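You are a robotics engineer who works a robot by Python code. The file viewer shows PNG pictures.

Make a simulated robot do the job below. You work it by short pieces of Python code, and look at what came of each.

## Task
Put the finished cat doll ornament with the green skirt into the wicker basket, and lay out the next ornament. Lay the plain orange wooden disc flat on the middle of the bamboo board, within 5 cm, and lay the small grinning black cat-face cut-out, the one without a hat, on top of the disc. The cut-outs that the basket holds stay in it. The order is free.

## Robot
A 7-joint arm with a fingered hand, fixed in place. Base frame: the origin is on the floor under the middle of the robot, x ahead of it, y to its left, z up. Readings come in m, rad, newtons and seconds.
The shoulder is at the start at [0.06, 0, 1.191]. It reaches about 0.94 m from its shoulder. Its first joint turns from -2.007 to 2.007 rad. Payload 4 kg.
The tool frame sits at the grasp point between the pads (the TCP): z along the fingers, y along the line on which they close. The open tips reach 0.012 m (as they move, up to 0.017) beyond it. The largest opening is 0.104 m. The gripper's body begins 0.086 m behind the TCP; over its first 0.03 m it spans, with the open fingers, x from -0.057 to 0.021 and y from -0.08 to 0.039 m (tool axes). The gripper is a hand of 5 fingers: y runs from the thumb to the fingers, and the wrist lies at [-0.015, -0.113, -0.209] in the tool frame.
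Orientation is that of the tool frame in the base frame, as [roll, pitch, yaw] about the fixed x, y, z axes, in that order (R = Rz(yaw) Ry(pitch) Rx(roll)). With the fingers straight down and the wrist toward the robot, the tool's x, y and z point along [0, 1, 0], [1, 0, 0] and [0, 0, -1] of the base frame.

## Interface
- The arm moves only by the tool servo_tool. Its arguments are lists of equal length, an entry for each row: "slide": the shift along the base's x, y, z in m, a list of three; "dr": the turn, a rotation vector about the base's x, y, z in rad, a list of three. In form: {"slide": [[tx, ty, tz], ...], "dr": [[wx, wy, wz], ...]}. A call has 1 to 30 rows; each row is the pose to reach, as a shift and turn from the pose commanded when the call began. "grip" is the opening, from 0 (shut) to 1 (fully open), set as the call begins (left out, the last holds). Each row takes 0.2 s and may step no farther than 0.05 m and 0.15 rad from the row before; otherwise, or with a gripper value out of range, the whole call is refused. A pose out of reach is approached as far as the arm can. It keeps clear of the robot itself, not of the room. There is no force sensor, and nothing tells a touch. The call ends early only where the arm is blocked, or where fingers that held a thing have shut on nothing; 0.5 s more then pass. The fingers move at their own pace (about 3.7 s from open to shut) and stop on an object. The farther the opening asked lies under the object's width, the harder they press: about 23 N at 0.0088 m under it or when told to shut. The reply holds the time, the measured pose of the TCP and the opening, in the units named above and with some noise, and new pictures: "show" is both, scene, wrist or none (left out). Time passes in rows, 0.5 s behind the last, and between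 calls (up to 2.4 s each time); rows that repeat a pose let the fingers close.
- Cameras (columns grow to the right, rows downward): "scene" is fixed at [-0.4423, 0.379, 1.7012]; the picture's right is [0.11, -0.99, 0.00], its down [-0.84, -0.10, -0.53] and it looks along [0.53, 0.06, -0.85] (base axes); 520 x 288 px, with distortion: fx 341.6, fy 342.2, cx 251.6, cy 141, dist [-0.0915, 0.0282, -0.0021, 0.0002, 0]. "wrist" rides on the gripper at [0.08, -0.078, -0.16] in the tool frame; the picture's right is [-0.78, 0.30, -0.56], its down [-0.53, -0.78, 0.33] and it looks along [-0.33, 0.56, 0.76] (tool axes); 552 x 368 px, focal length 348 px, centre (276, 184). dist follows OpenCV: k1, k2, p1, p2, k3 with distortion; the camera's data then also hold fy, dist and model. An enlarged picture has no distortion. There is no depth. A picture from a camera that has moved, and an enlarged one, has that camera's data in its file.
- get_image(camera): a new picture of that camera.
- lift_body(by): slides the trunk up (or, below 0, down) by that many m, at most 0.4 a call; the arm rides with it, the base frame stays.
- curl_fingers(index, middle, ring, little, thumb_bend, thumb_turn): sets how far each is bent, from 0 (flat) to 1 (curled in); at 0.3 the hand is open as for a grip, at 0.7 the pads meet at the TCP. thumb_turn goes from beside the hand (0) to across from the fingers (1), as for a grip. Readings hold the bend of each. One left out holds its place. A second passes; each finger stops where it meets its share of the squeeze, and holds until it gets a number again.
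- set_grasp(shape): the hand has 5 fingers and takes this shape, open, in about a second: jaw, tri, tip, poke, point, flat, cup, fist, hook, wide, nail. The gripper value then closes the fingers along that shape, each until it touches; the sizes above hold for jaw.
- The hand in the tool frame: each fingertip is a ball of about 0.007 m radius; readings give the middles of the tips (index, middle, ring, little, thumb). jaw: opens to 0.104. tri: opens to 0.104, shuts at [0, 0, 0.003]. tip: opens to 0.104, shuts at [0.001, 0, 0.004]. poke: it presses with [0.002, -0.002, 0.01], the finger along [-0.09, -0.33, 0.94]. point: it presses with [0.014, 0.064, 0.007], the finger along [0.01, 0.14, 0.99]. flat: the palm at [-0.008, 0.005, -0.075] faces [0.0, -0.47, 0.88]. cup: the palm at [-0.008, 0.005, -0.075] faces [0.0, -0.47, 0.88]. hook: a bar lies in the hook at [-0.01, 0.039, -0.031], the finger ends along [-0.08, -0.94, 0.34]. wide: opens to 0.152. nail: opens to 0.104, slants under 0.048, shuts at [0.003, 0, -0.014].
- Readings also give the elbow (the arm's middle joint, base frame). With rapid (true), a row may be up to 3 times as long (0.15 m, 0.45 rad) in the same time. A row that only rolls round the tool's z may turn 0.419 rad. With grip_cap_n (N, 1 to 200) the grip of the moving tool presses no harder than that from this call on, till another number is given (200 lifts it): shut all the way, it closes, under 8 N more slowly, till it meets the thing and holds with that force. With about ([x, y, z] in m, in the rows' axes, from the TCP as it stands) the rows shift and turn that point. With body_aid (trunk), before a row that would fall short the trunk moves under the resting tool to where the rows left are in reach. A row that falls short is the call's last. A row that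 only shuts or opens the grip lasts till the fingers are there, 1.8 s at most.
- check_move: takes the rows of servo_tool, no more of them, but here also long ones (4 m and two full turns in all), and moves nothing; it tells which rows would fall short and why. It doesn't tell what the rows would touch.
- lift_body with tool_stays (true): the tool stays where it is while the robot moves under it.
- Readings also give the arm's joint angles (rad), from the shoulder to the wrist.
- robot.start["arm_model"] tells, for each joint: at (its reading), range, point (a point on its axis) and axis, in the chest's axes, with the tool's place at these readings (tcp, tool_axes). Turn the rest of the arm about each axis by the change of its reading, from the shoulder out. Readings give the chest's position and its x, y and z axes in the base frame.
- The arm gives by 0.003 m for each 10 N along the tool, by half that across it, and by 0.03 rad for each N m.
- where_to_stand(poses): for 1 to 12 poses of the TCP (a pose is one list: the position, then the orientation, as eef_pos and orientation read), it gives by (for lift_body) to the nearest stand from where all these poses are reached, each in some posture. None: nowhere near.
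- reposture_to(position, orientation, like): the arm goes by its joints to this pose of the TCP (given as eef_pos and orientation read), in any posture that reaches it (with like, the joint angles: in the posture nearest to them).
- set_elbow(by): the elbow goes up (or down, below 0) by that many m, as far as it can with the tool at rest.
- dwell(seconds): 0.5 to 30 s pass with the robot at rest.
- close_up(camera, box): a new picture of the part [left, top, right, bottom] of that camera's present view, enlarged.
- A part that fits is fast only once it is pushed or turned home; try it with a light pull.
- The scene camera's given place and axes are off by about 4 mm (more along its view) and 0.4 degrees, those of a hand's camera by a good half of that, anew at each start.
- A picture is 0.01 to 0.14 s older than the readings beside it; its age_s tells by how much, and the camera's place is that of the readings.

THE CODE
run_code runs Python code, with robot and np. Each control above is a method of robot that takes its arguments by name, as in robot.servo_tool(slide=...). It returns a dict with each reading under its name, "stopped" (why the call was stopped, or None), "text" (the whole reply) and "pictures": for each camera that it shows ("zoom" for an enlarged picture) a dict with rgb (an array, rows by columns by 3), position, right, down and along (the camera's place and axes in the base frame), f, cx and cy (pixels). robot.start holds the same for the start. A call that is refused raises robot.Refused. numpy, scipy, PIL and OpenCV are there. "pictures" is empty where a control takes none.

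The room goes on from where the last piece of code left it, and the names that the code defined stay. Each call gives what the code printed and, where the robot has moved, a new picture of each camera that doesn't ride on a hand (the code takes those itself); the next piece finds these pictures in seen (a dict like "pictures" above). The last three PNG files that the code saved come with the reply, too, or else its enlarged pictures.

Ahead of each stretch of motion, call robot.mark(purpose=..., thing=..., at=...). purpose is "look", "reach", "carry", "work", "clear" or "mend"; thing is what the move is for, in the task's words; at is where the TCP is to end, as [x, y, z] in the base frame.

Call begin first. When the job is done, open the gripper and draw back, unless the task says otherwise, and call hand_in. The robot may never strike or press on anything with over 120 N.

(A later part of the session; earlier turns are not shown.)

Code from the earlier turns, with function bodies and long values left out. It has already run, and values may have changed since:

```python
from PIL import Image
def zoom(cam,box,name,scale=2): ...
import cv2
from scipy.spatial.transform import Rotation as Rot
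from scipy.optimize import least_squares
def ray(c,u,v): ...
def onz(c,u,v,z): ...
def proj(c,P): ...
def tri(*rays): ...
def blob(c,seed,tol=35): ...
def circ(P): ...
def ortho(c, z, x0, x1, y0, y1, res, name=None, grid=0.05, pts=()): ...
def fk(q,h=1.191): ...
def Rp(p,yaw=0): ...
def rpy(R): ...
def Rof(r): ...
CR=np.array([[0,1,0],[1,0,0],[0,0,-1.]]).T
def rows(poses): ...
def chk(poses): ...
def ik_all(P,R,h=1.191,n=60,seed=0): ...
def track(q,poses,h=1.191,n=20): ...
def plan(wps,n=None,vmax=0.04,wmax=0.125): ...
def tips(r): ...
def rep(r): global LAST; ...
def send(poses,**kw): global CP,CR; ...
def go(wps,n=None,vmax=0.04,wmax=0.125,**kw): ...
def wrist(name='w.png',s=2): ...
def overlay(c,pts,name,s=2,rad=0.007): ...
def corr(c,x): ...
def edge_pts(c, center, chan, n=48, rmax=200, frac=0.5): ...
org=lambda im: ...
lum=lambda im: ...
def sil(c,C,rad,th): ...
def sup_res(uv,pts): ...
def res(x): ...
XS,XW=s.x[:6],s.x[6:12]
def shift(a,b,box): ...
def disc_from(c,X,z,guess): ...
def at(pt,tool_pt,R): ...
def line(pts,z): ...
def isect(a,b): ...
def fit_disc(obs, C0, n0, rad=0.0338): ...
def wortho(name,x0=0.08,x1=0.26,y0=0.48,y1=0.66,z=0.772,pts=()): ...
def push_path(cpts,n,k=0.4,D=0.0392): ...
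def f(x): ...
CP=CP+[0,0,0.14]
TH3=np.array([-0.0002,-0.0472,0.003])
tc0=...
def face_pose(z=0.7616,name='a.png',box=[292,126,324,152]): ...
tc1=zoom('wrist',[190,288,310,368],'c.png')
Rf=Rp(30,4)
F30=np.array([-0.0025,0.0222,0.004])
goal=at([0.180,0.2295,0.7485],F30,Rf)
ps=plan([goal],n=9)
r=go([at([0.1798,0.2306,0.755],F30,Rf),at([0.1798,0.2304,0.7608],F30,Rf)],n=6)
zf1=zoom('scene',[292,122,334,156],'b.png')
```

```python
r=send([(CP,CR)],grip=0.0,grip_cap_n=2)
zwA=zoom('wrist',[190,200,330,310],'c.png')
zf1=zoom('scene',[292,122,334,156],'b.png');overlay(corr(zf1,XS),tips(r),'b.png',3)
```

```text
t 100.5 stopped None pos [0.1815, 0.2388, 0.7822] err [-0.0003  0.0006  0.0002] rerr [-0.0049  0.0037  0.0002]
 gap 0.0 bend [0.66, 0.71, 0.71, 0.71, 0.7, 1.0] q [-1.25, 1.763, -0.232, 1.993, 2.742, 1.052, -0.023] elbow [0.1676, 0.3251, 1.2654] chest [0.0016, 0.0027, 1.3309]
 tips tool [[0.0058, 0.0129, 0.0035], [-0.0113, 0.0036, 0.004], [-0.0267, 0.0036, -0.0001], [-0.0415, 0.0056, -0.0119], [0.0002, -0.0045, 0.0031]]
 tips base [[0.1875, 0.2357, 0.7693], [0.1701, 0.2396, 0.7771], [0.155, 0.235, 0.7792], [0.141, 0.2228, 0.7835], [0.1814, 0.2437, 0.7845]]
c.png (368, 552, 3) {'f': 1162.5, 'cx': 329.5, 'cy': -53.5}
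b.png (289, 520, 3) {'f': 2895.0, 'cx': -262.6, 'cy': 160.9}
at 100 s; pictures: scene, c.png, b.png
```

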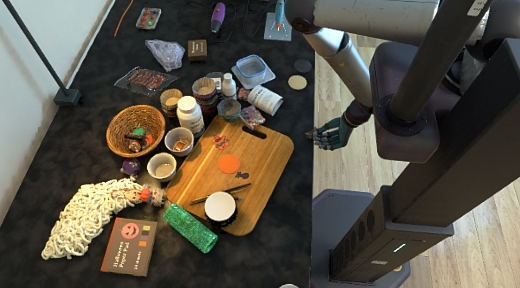

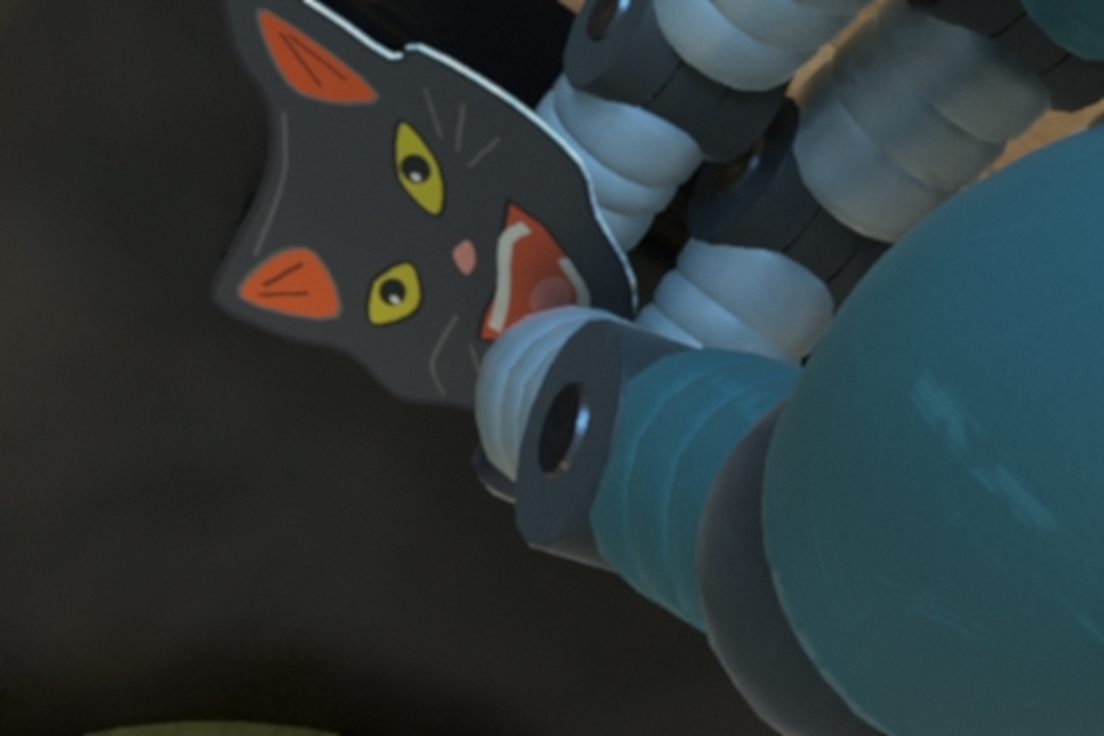

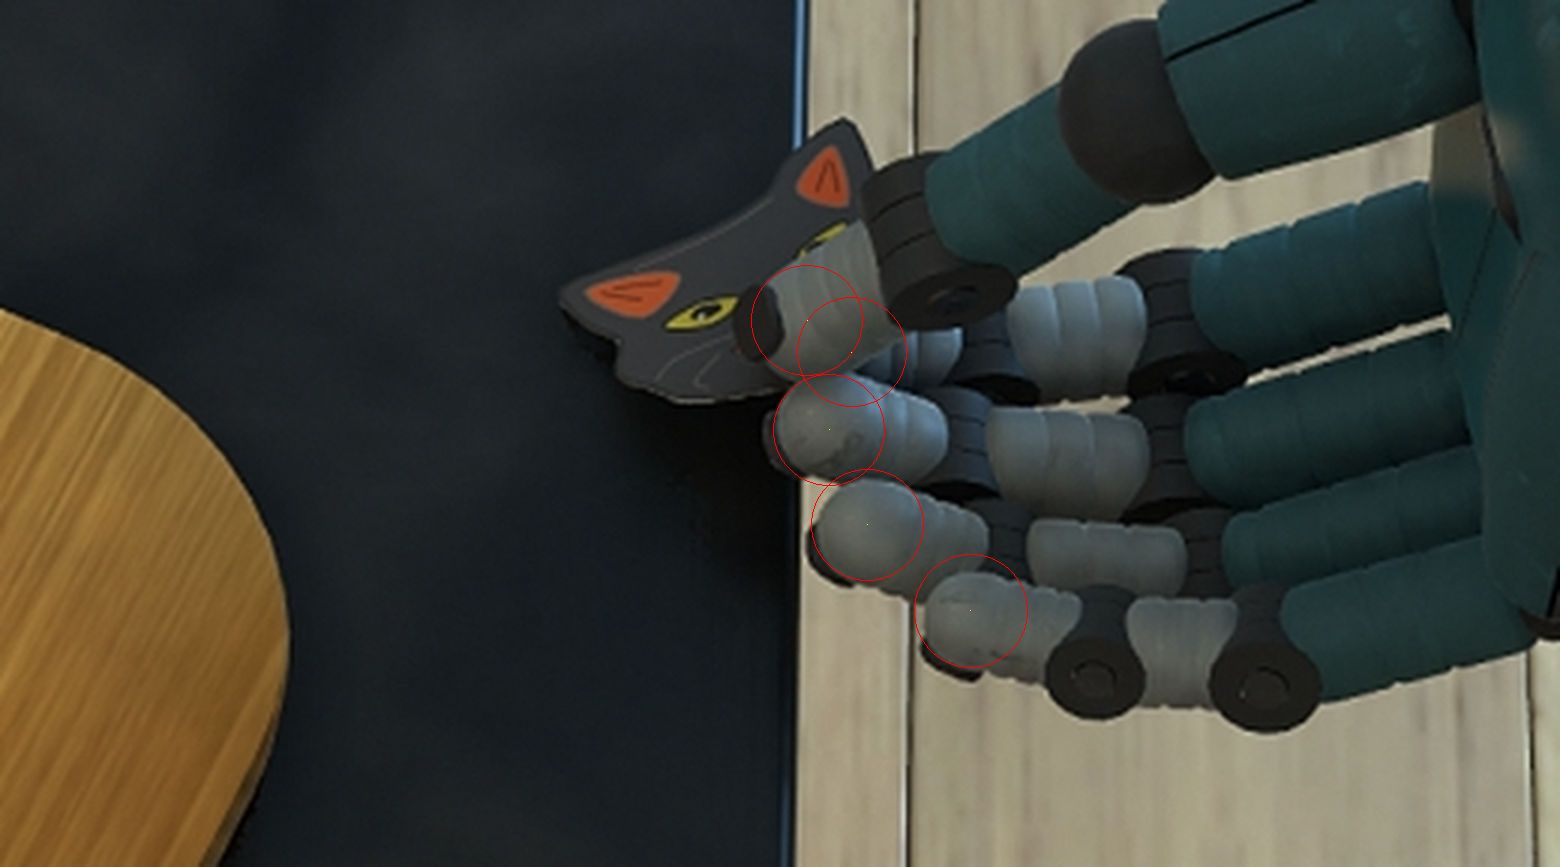

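```python
zwB=zoom('wrist',[180,180,330,310],'c.png')
zf2=zoom('scene',[292,122,334,156],'b.png',3)
```

```text
c.png (368, 552, 3) {'f': 983.7, 'cx': 335.4, 'cy': 11.3}
b.png (289, 520, 3) {'f': 2895.0, 'cx': -262.6, 'cy': 160.9}
at 100 s; pictures: c.png, b.png
```

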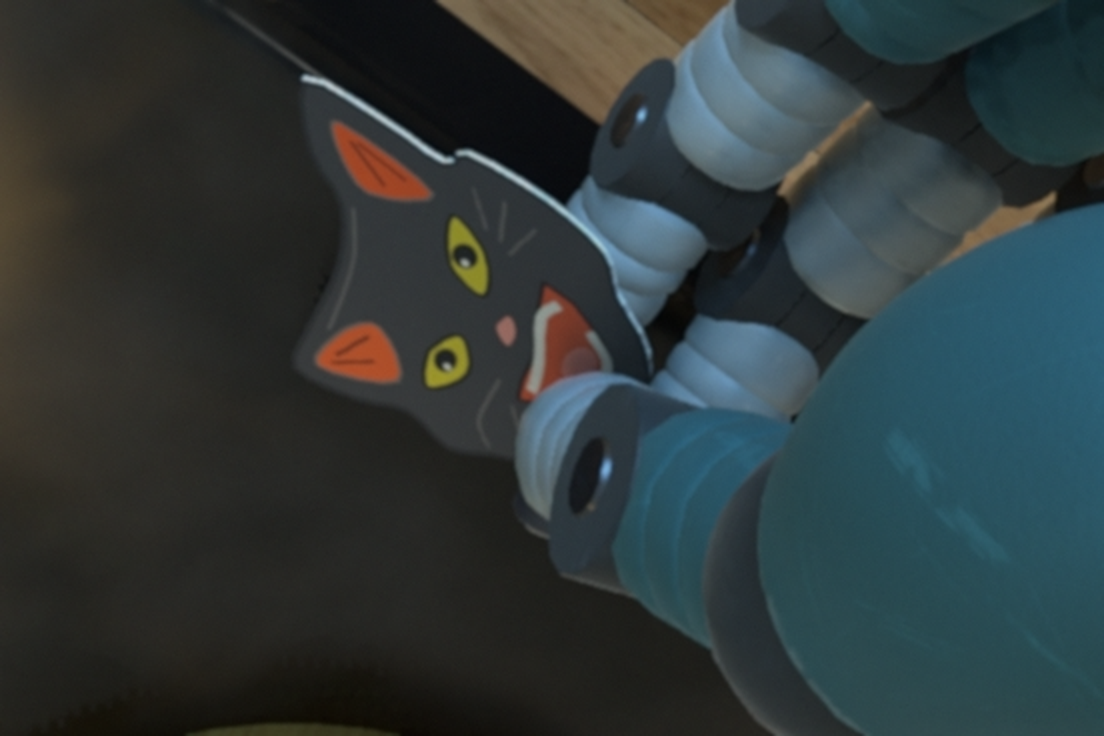

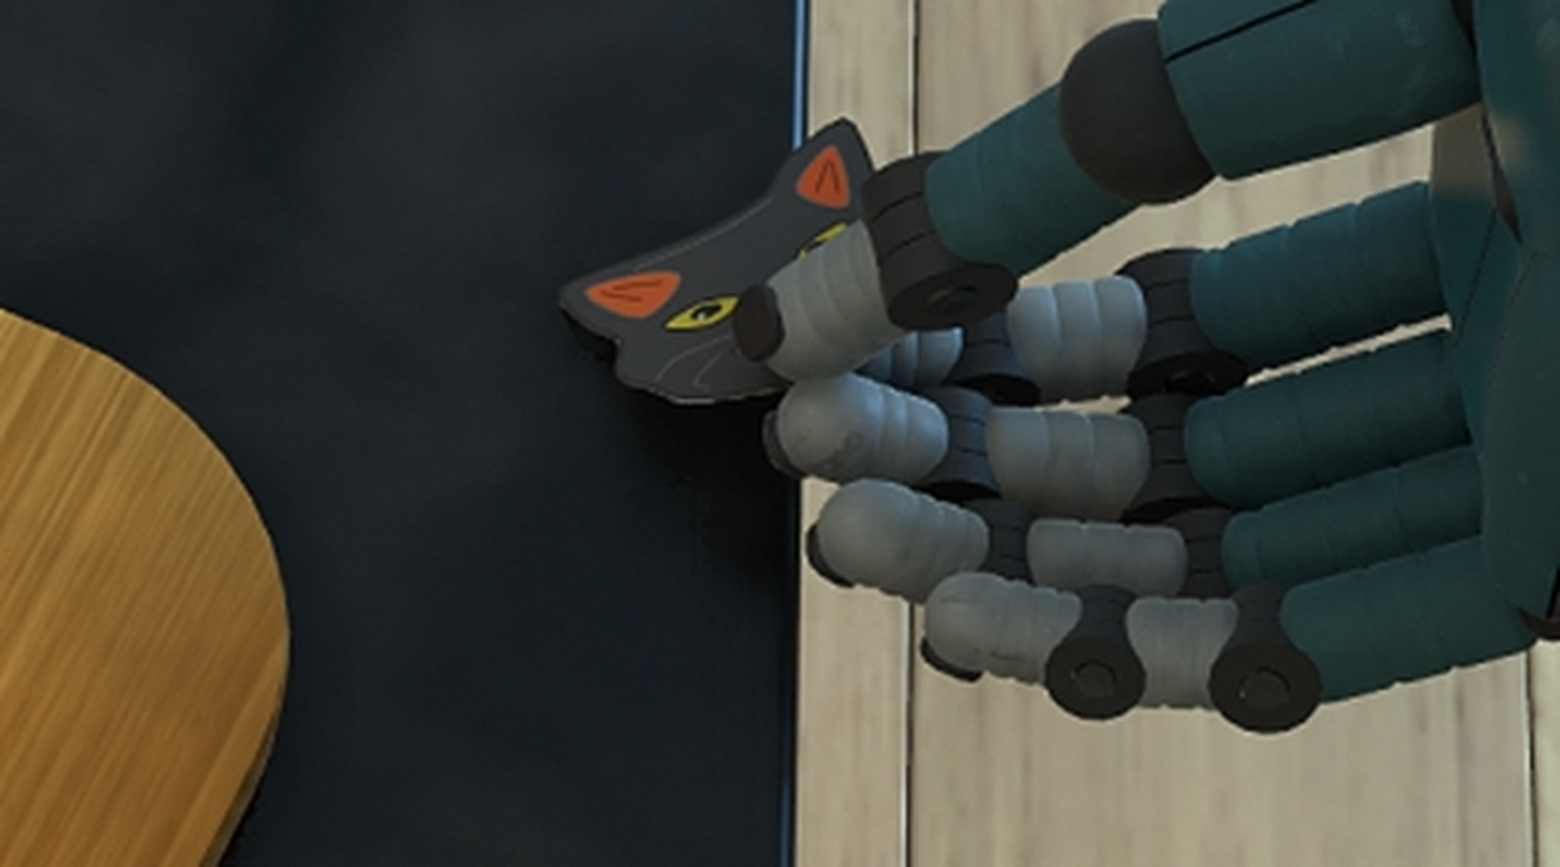

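```python
def mp(u,v): return np.array([0.22-v*1e-4,0.31-u*1e-4,0.])
OUT=np.array([mp(*a) for a in [(218,297),(230,287),(350,288),(480,280),(522,258),(555,212),(600,185),(642,178),(651,190),(650,328),(680,345),(686,420),(680,470),(668,505),(622,542),(585,585),(545,610),(500,620),(400,600),(320,570),(250,487),(255,460),(268,418),(235,360)]])
M=cv2.moments((OUT[:,:2]*1000).astype(np.float32));CEN=np.array([M['m10']/M['m00'],M['m01']/M['m00'],0])/1000;print(CEN);OUT=OUT-CEN
MP={k:mp(*v)-CEN for k,v in dict(lp=(384,429),rp=(552,392),nose=(485,464),lt=(253,308),rt=(621,216),li=(373,349),ll=(315,395),rl=(602,446),ml=(400,514),mr=(578,472)).items()}
def fit_face(obs,x0):
    def f(x):
        R=Rot.from_rotvec(x[3:6]).as_matrix();o=[x[6:9]*0.15]
        for j,(c,sc,d) in enumerate(obs):
            Z=(x[:3]-c['position'])@c['along']
            for k,uv in d.items():o.append((proj(c,x[:3]+R@MP[k]+(x[6:9] if j else 0))-np.array(uv)/sc)*Z/c['f'])
        return np.concatenate(o)
    s=least_squares(f,np.r_[x0,0,0,0],x_scale=[.001]*3+[.05]*3+[.001]*3);print('fit rms',np.sqrt((s.fun**2).mean()),'cam offset',s.x[6:])
    return s.x[:3],Rot.from_rotvec(s.x[3:6]).as_matrix()
def face_rel(C,R,r):
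    print('centre',C,'normal',R[:,2],'tilt',np.degrees(np.arccos(R[2,2])));O=C+OUT@R.T;print('lowest',O[np.argsort(O[:,2])[:4]].round(4).tolist())
    for nm,t in zip(['index','middle','ring','little','thumb'],tips(r)):
        q=R.T@(t-C);print(nm,q,'inside mm',round(cv2.pointPolygonTest((OUT[:,:2]*1000).astype(np.float32),(float(q[0]*1000),float(q[1]*1000)),True),1))
    Rr=Rof(r);print('tool',Rr.T@(C-r['eef_pos']),Rr.T@R[:,2])
C,R=fit_face([(corr(zwB,XW),2,dict(lp=(446,360),rp=(466,255),nose=(506,331),lt=(315,360),rt=(332,121),ll=(399,381),rl=(431,196),ml=(521,400),mr=(544,286))),
 (corr(zf2,XS),3,dict(lp=(704,312),lt=(585,293),rt=(833,146),li=(681,275),rl=(846,207)))],[0.19,0.245,0.77,-0.5,0.3,0])
face_rel(C,R,r)
```

```text
[0.1784 0.2628 0.    ]
fit rms 0.0019654807459055707 cam offset [-0.0036  0.0052 -0.0038]
centre [0.1995 0.2429 0.7798] normal [0.3346 0.464  0.8202] tilt 34.89616722356085
lowest [[0.1996, 0.2668, 0.7663], [0.1982, 0.2675, 0.7664], [0.2048, 0.2566, 0.7699], [0.1937, 0.2644, 0.77]]
index [-0.0067  0.0024 -0.016 ] inside mm 12.3
middle [-0.024   0.0111 -0.0135] inside mm -6.7
ring [-0.0388  0.0132 -0.019 ] inside mm -21.4
little [-0.0558  0.0078 -0.0258] inside mm -36.8
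thumb [-0.0172  0.0074 -0.0018] inside mm 1.0
tool [0.0183 0.0006 0.0036] [ 0.3629 -0.9312 -0.0345]
at 100 s; pictures: none, as the robot has not moved
```

```python
MP['rl']=mp(602,335)-CEN
C,R=fit_face([(corr(zwB,XW),2,dict(lp=(446,360),rp=(466,255),nose=(506,331),lt=(315,360),rt=(332,121),ll=(399,381),rl=(431,196),ml=(521,400),mr=(544,286))),
 (corr(zf2,XS),3,dict(lp=(704,312),lt=(585,293),rt=(833,146),li=(681,275),rl=(846,207)))],[0.19,0.245,0.77,-0.5,0.3,0])
face_rel(C,R,r)
```

```text
fit rms 0.00013788361575288335 cam offset [ 0.0001 -0.0002 -0.0001]
centre [0.1949 0.2474 0.7726] normal [0.2029 0.3826 0.9014] tilt 25.66125958643057
lowest [[0.1975, 0.2729, 0.7612], [0.1989, 0.272, 0.7613], [0.1923, 0.2699, 0.7637], [0.2027, 0.2613, 0.765]]
index [-0.0085 -0.0069 -0.009 ] inside mm 8.7
middle [-0.026  -0.0001 -0.0039] inside mm -6.1
ring [-0.0417  0.0001 -0.0069] inside mm -21.5
little [-0.0588 -0.0075 -0.0105] inside mm -38.7
thumb [-0.017  -0.0024  0.0066] inside mm 3.3
tool [0.014  0.0044 0.0114] [ 0.2256 -0.9645 -0.1374]
at 100 s; pictures: none, as the robot has not moved
```

```python
r=robot.curl_fingers(index=0.71);rep(r)
zwB=zoom('wrist',[160,180,330,320],'c.png')
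zf2=zoom('scene',[292,122,334,156],'b.png',3)
```

```text
t 101.4 stopped None pos [0.1815, 0.2386, 0.7821] err [-0.0003  0.0004  0.0001] rerr [-0.0049  0.0037  0.0002]
 gap 0.0 bend [0.69, 0.71, 0.71, 0.71, 0.7, 1.0] q [-1.25, 1.765, -0.232, 1.993, 2.742, 1.052, -0.023] elbow [0.1676, 0.3251, 1.2654] chest [0.0016, 0.0027, 1.3309]
 tips tool [[0.0057, 0.0088, 0.0039], [-0.0113, 0.0036, 0.004], [-0.0267, 0.0036, -0.0001], [-0.0415, 0.0056, -0.0119], [-0.0003, -0.005, 0.0028]]
 tips base [[0.1872, 0.2379, 0.7725], [0.1701, 0.2394, 0.777], [0.155, 0.2348, 0.7791], [0.141, 0.2226, 0.7834], [0.1809, 0.2435, 0.785]]
c.png (368, 552, 3) {'f': 913.4, 'cx': 357.5, 'cy': 10.5}
b.png (289, 520, 3) {'f': 2895.0, 'cx': -262.6, 'cy': 160.9}
at 102 s; pictures: scene, c.png, b.png
```

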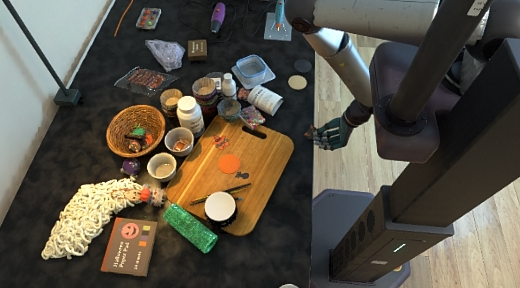

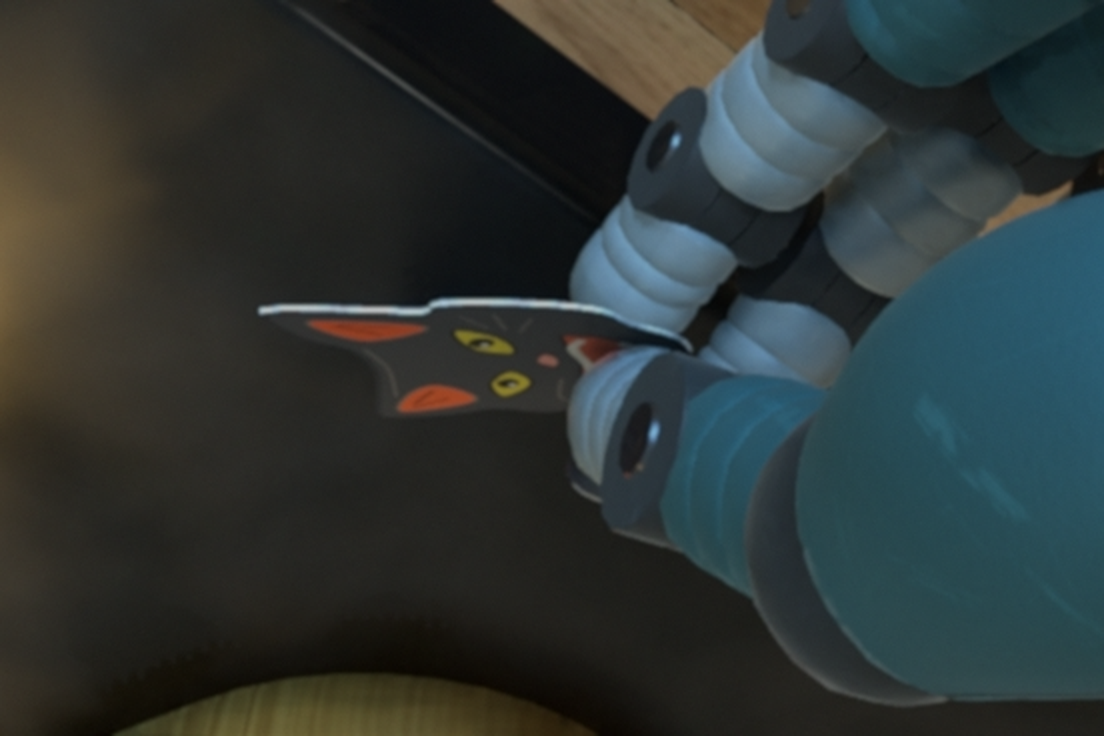

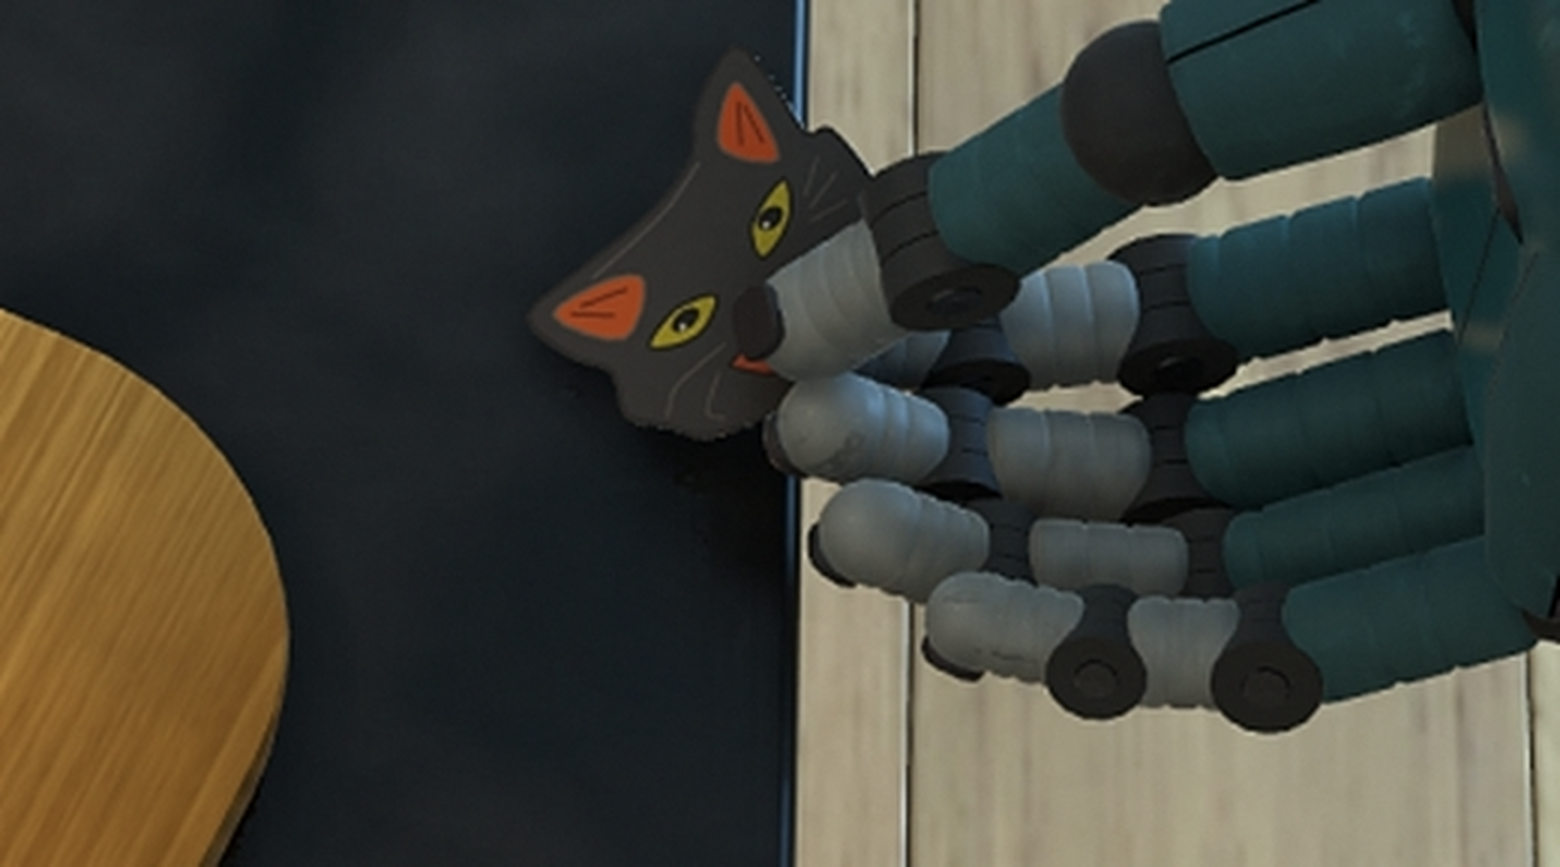

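```python
C,R=fit_face([(corr(zwB,XW),2,dict(lp=(511,383),rp=(484,342),nose=(547,360),lt=(397,410),rt=(306,324),ll=(478,399),rl=(426,329),mr=(563,337))),
 (corr(zf2,XS),3,dict(lp=(686,320),rp=(770,219),lt=(553,316),rt=(735,82),li=(642,278),ll=(628,340),rl=(778,161),ml=(734,365)))],[0.19,0.25,0.775,-0.5,-0.2,0.5])
face_rel(C,R,r)
```

```text
fit rms 0.00016723058661461356 cam offset [-0.0001 -0.0005 -0.0001]
centre [0.1925 0.2527 0.7778] normal [-0.3964  0.4136  0.8196] tilt 34.95270846552802
lowest [[0.1905, 0.2773, 0.7644], [0.1768, 0.2637, 0.7646], [0.1862, 0.2723, 0.7649], [0.1791, 0.265, 0.7651]]
index [-0.0134 -0.0048 -0.0084] inside mm 6.4
middle [-0.0258  0.0015  0.0028] inside mm -6.2
ring [-0.0404  0.0039  0.0086] inside mm -21.0
little [-0.0585 -0.0006  0.0126] inside mm -38.2
thumb [-0.0141 -0.0051  0.0067] inside mm 5.6
tool [ 0.0119 -0.003   0.0136] [-0.3698 -0.9286 -0.032 ]
at 102 s; pictures: none, as the robot has not moved
```

```python
robot.mark(purpose='carry',thing='small grinning black cat-face cut-out',at=[0.058,0.468,0.797])
r=go([([0.181,0.2435,0.793],Rp(30,5)),([0.168,0.275,0.80],Rp(30,10))],n=8)
zwC=zoom('wrist',[160,180,330,320],'c.png')
Image.fromarray(np.vstack([zwB['rgb'][80:300],zwC['rgb'][80:300]])).resize((1104,880),Image.LANCZOS).save('c.png')
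zf2=zoom('scene',[280,118,326,156],'b.png',2)
```

```text
t 103.6 stopped None pos [0.169, 0.2747, 0.8002] err [ 0.001  -0.0003  0.0002] rerr [-0.0047  0.0002 -0.0065]
 gap 0.0 bend [0.7, 0.71, 0.71, 0.71, 0.7, 1.0] q [-1.316, 1.665, -0.23, 2.004, 2.693, 0.972, -0.021] elbow [0.1462, 0.3386, 1.298] chest [0.0015, 0.0028, 1.3311]
 tips tool [[0.0065, 0.0067, 0.0038], [-0.0113, 0.0036, 0.004], [-0.0267, 0.0036, -0.0001], [-0.0415, 0.0056, -0.0119], [-0.0003, -0.005, 0.0028]]
 tips base [[0.1754, 0.2757, 0.7925], [0.1576, 0.2744, 0.7951], [0.143, 0.2684, 0.7972], [0.1303, 0.2548, 0.8014], [0.1679, 0.2795, 0.8031]]
c.png (368, 552, 3) {'f': 913.4, 'cx': 357.5, 'cy': 10.5}
b.png (289, 520, 3) {'f': 2591.3, 'cx': -131.4, 'cy': 174.3}
at 104 s; pictures: scene, c.png, b.png
```

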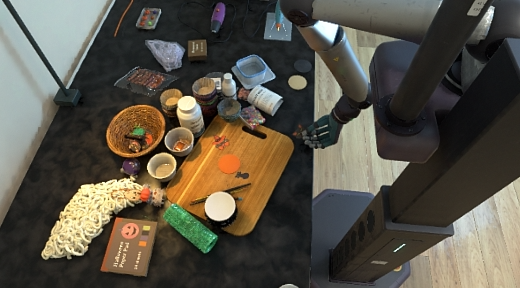

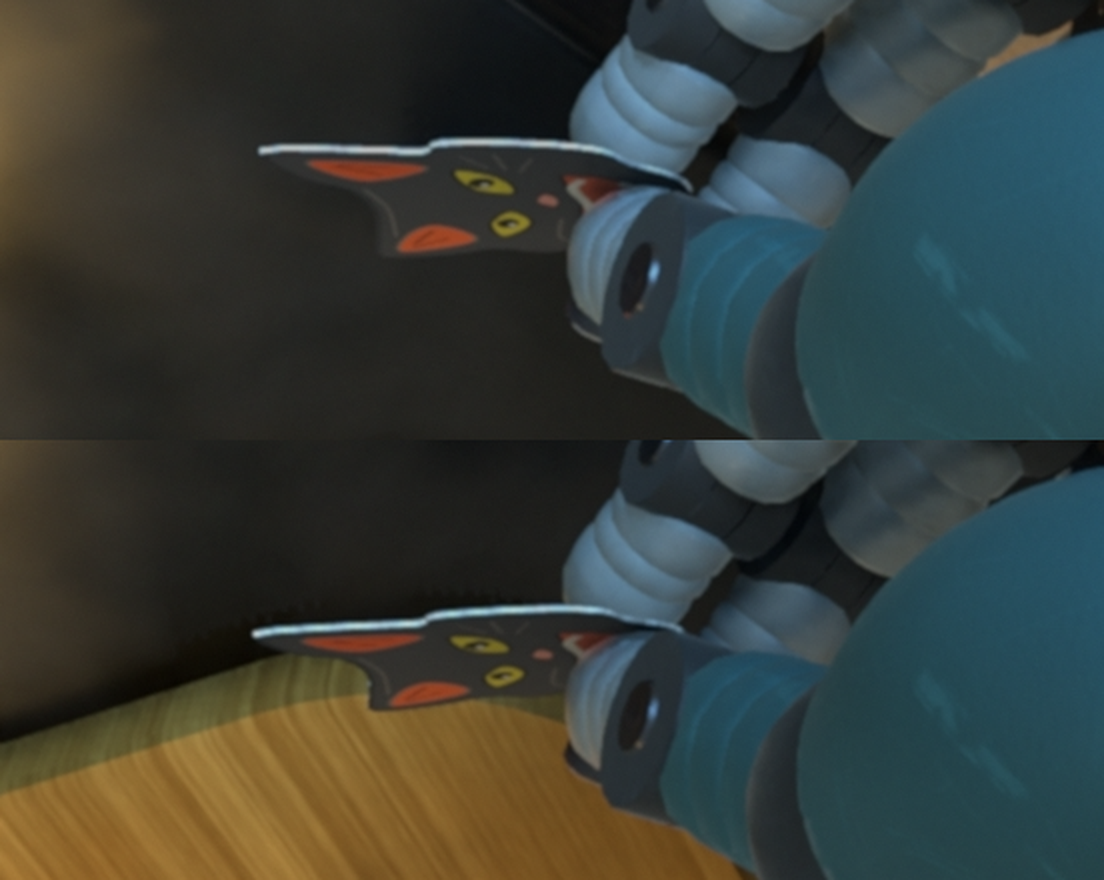

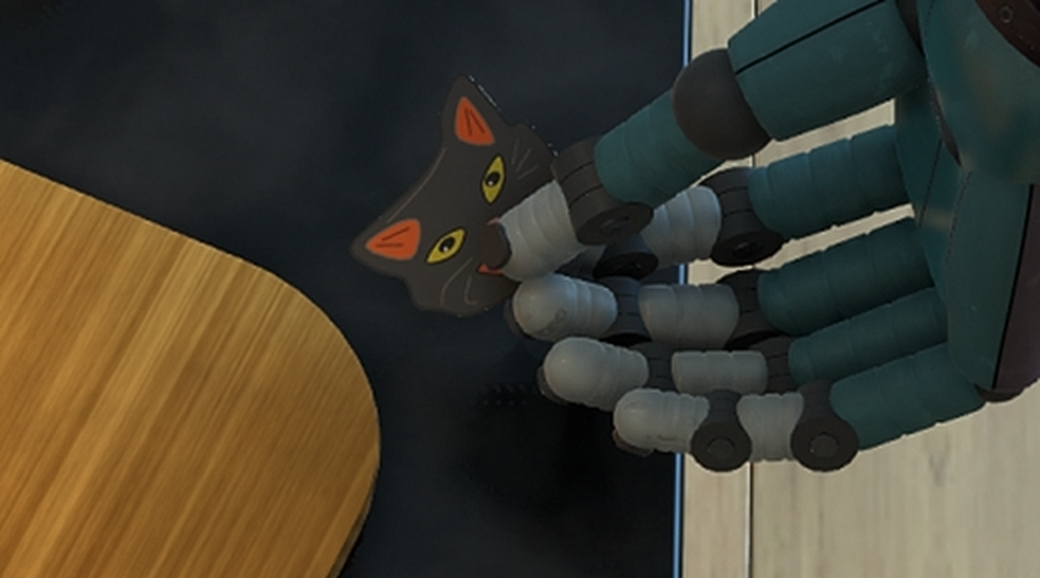

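```python
C,R=fit_face([(corr(zwC,XW),2,{k:(u,v-440+160) for k,(u,v) in dict(lp=(505,677),rp=(479,645),nose=(542,654),lt=(389,703),rt=(299,643),ll=(470,689),rl=(422,637),mr=(558,635)).items()}),
 (corr(zf2,XS),2,dict(lp=(446,245),rp=(494,178),lt=(366,246),rt=(461,96),li=(415,220),ll=(413,259),rl=(494,143),ml=(477,269)))],np.r_[0.177,0.29,0.797,Rot.from_matrix(R).as_rotvec()])
face_rel(C,R,r)
Ct=Rof(r).T@(C-r['eef_pos']);Rt=Rof(r).T@R
zd=zoom('scene',[205,145,255,182],'b.png');DC=disc_from(zd,XS,0.7725,[0.063,0.482]);print('disc',DC)
def Rr(p,yaw,roll): return Rp(p,yaw)@Rot.from_euler('z',roll,degrees=True).as_matrix()
(bx,by),br=cv2.minEnclosingCircle((OUT[:,:2]*1000).astype(np.float32));BC=np.array([bx,by,0])/1000;print(BC,br)
Rpl=Rr(33,6,36);Ow=(Ct+OUT@Rt.T)@Rpl.T
print('normal',Rpl@Rt[:,2],'left ear',Ow[0],'right ear',Ow[7],'chin',Ow[17],'lowest',Ow[:,2].min(),'bc',Rpl@(Ct+Rt@BC))
print('tips',np.array(r['fingertips'])@Rpl.T,'dip',Rpl@[0.008,0.018,-0.009],'pip',Rpl@[0.010,0.027,-0.035],'cam',Rpl@[0.08,-0.078,-0.16])
```

```text
fit rms 0.00021966056245389858 cam offset [-0.0004 -0.0007 -0.0004]
centre [0.1775 0.2917 0.7982] normal [-0.512   0.3497  0.7846] tilt 38.31731328890082
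lowest [[0.1616, 0.3009, 0.7838], [0.1638, 0.3024, 0.7845], [0.1735, 0.316, 0.7848], [0.1699, 0.3106, 0.7848]]
index [-0.0134 -0.0057 -0.009 ] inside mm 5.9
middle [-0.0265  0.0007  0.0017] inside mm -6.7
ring [-0.0407  0.0027  0.0087] inside mm -21.0
little [-0.0583 -0.0022  0.0138] inside mm -38.0
thumb [-0.0144 -0.006   0.0045] inside mm 4.9
tool [ 0.0112 -0.006   0.0143] [-0.4471 -0.8942 -0.0235]
b.png (289, 520, 3) {'f': 2659.5, 'cx': 428.9, 'cy': -31.2}
disc [0.0509 0.5009]
[0.0051 0.0006 0.    ] 25.71312713623047
normal [0.1089 0.5318 0.8399] left ear [ 0.0095  0.0361 -0.024 ] right ear [ 0.0403  0.0078 -0.0101] chin [-0.005   0.0028 -0.0011] lowest -0.024008602693824294 bc [ 0.0155  0.0146 -0.0112]
tips [[ 0.0015 -0.0017 -0.0098]
 [-0.0118  0.0042  0.0009]
 [-0.0243  0.0044  0.0108]
 [-0.0368 -0.003   0.0231]
 [ 0.0022  0.0049  0.002 ]] dip [-0.0022 -0.0184 -0.0113] pip [-0.0031 -0.045  -0.0042] cam [ 0.1231 -0.1132  0.1006]
at 104 s; pictures: b.png
```

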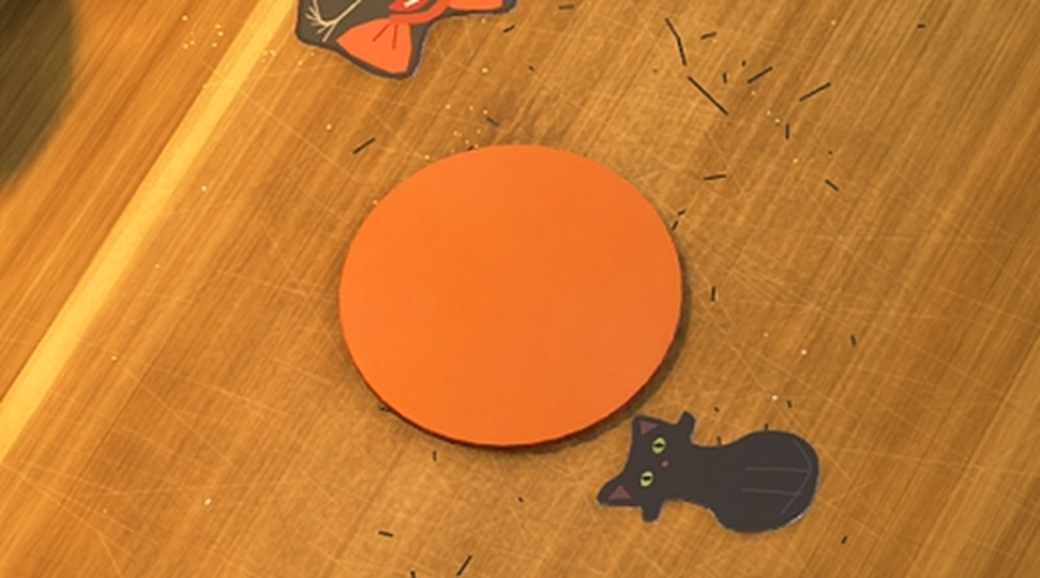

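```python
cd=corr(zd,XS);DC,rad=circ(np.array([onz(cd,u/2,v/2,0.7738) for u,v in [(340,297),(512,144),(682,290),(505,444),(395,188),(630,185),(625,400),(385,402)]]));print(DC,rad)
Rpl=Rr(32,2,46);Ow=(Ct+OUT@Rt.T)@Rpl.T;bc=Rpl@(Ct+Rt@BC)
print('normal',Rpl@Rt[:,2],'left ear',Ow[0],'right ear',Ow[7],'bc',bc,'index',Rpl@r['fingertips'][0],'dip',Rpl@[0.008,0.018,-0.009],'cam',Rpl@[0.08,-0.078,-0.16])
Ppl=np.r_[DC-bc[:2]+[0.0005,0.001],0.7738+0.001-Ow[:,2].min()];print(Ppl)
ps=plan([([0.135,0.335,0.809],Rr(30,12,10)),([0.07,0.432,0.812],Rr(31,5,38)),(Ppl+[0,0,0.006],Rpl)],n=13)
c=chk(ps+[(Ppl,Rpl),(Ppl+[-0.012,-0.018,0],Rpl),(Ppl+[0,-0.06,0.08],Rpl)])
if 'every row is in reach' in c:
    robot.mark(purpose='carry',thing='small grinning black cat-face cut-out',at=Ppl.tolist())
    r=send(ps)
    zwD=zoom('wrist',[160,180,330,320],'c.png');zd2=zoom('scene',[205,140,260,182],'b.png',3)
```

```text
[0.051  0.5016] 0.033758070409499706
normal [0.3157 0.491  0.8119] left ear [ 0.0116  0.0345 -0.0253] right ear [ 0.0391  0.0014 -0.016 ] bc [ 0.0159  0.0121 -0.0134] index [-0.0002 -0.0017 -0.0099] dip [-0.0068 -0.0176 -0.0107] cam [ 0.1164 -0.1335  0.0819]
[0.0356 0.4905 0.8002]
every row is in reach
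fingertips at the last pose, as now bent (base frame): [[0.034, 0.43, 0.871], [0.025, 0.438, 0.883], [0.013, 0.44, 0.895], [0.002, 0.434, 0.909], [0.039, 0.436, 0.882]]
t 106.6 stopped None pos [0.0361, 0.4908, 0.8052] err [ 0.0005  0.0003 -0.001 ] rerr [0.0011 0.0016 0.0008]
 gap 0.0 bend [0.7, 0.71, 0.71, 0.71, 0.7, 1.0] q [-1.025, 1.623, 0.422, 1.564, 2.203, 0.307, 0.866] elbow [0.2434, 0.2994, 1.3137] chest [0.0004, 0.0035, 1.3314]
 tips tool [[0.0065, 0.0067, 0.0038], [-0.0113, 0.0036, 0.004], [-0.0267, 0.0036, -0.0001], [-0.0415, 0.0056, -0.0119], [-0.0003, -0.005, 0.0028]]
 tips base [[0.0358, 0.4891, 0.7953], [0.0254, 0.4968, 0.8079], [0.0147, 0.4988, 0.8195], [0.0032, 0.4933, 0.8336], [0.0393, 0.4952, 0.8068]]
c.png (368, 552, 3) {'f': 913.4, 'cx': 357.5, 'cy': 10.5}
b.png (289, 520, 3) {'f': 2345.3, 'cx': 391.6, 'cy': 6.6}
at 107 s; pictures: scene, c.png, b.png
```

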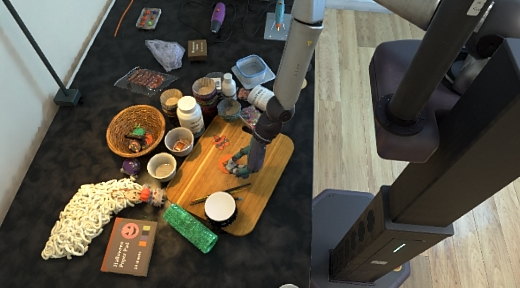

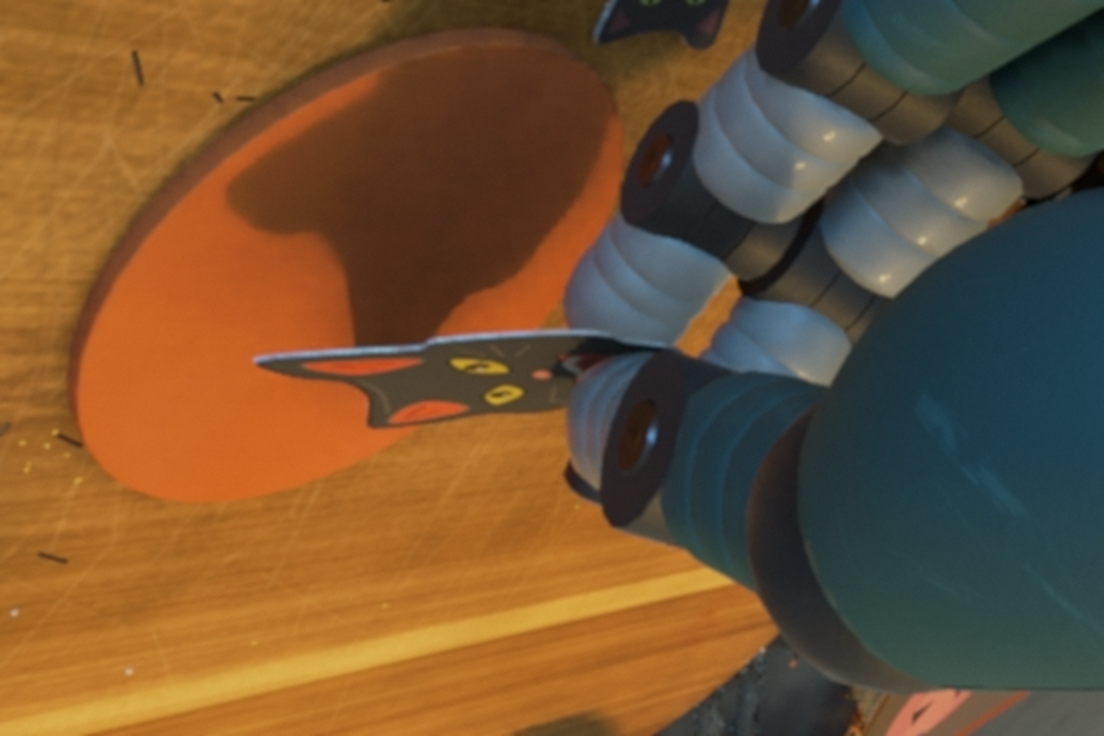

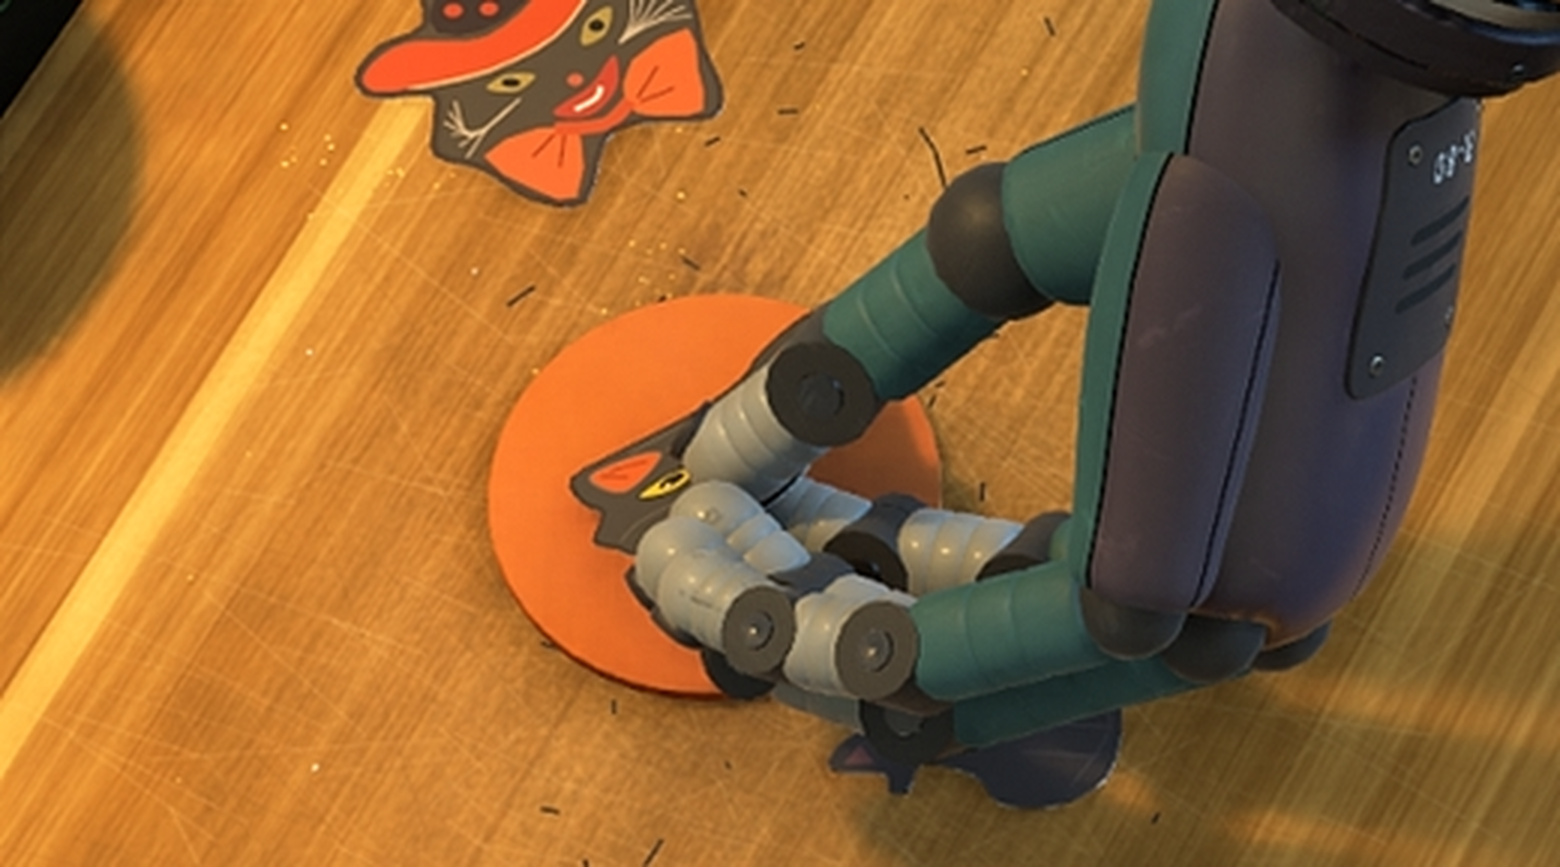

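```python
r=go([(CP+[0,0,-0.0062],CR)],n=3)
zwD=zoom('wrist',[160,180,330,320],'a.png')
robot.mark(purpose='clear',thing='small grinning black cat-face cut-out',at=(CP+[-0.012,-0.018,-0.003]).tolist())
r=robot.curl_fingers(thumb_bend=0.6);rep(r)
zwE=zoom('wrist',[160,180,330,320],'c.png');zd2=zoom('scene',[205,140,260,182],'b.png',2)
```

```text
t 107.8 stopped None pos [0.0358, 0.4904, 0.7988] err [ 0.0002 -0.0001 -0.0012] rerr [ 0.0023  0.0021 -0.0009]
 gap 0.0 bend [0.7, 0.71, 0.71, 0.71, 0.7, 1.0] q [-1.023, 1.644, 0.426, 1.543, 2.19, 0.305, 0.869] elbow [0.2432, 0.2985, 1.306] chest [0.0003, 0.0035, 1.3314]
 tips tool [[0.0065, 0.0067, 0.0038], [-0.0113, 0.0036, 0.004], [-0.0267, 0.0036, -0.0001], [-0.0415, 0.0056, -0.0119], [-0.0003, -0.005, 0.0028]]
 tips base [[0.0355, 0.4887, 0.7889], [0.0252, 0.4964, 0.8015], [0.0144, 0.4984, 0.8131], [0.0029, 0.4929, 0.8272], [0.039, 0.4948, 0.8004]]
a.png (368, 552, 3) {'f': 913.4, 'cx': 357.5, 'cy': 10.5}
t 109.2 stopped None pos [0.0359, 0.4904, 0.7987] err [ 0.0003 -0.0001 -0.0013] rerr [ 0.0023  0.0021 -0.0009]
 gap 0.0 bend [0.71, 0.71, 0.71, 0.71, 0.7, 1.0] q [-1.021, 1.646, 0.428, 1.543, 2.189, 0.304, 0.869] elbow [0.2432, 0.2985, 1.306] chest [0.0003, 0.0035, 1.3314]
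 tips tool [[0.0056, 0.0044, 0.0033], [-0.0113, 0.0036, 0.004], [-0.0267, 0.0036, -0.0001], [-0.0415, 0.0056, -0.0119], [0.0001, -0.0102, 0.0039]]
 tips base [[0.0366, 0.4895, 0.7909], [0.0253, 0.4964, 0.8014], [0.0145, 0.4984, 0.813], [0.003, 0.4929, 0.8271], [0.0431, 0.4977, 0.8026]]
c.png (368, 552, 3) {'f': 913.4, 'cx': 357.5, 'cy': 10.5}
b.png (289, 520, 3) {'f': 2345.3, 'cx': 391.6, 'cy': 6.6}
at 109 s; pictures: scene, a.png, c.png, b.png
```

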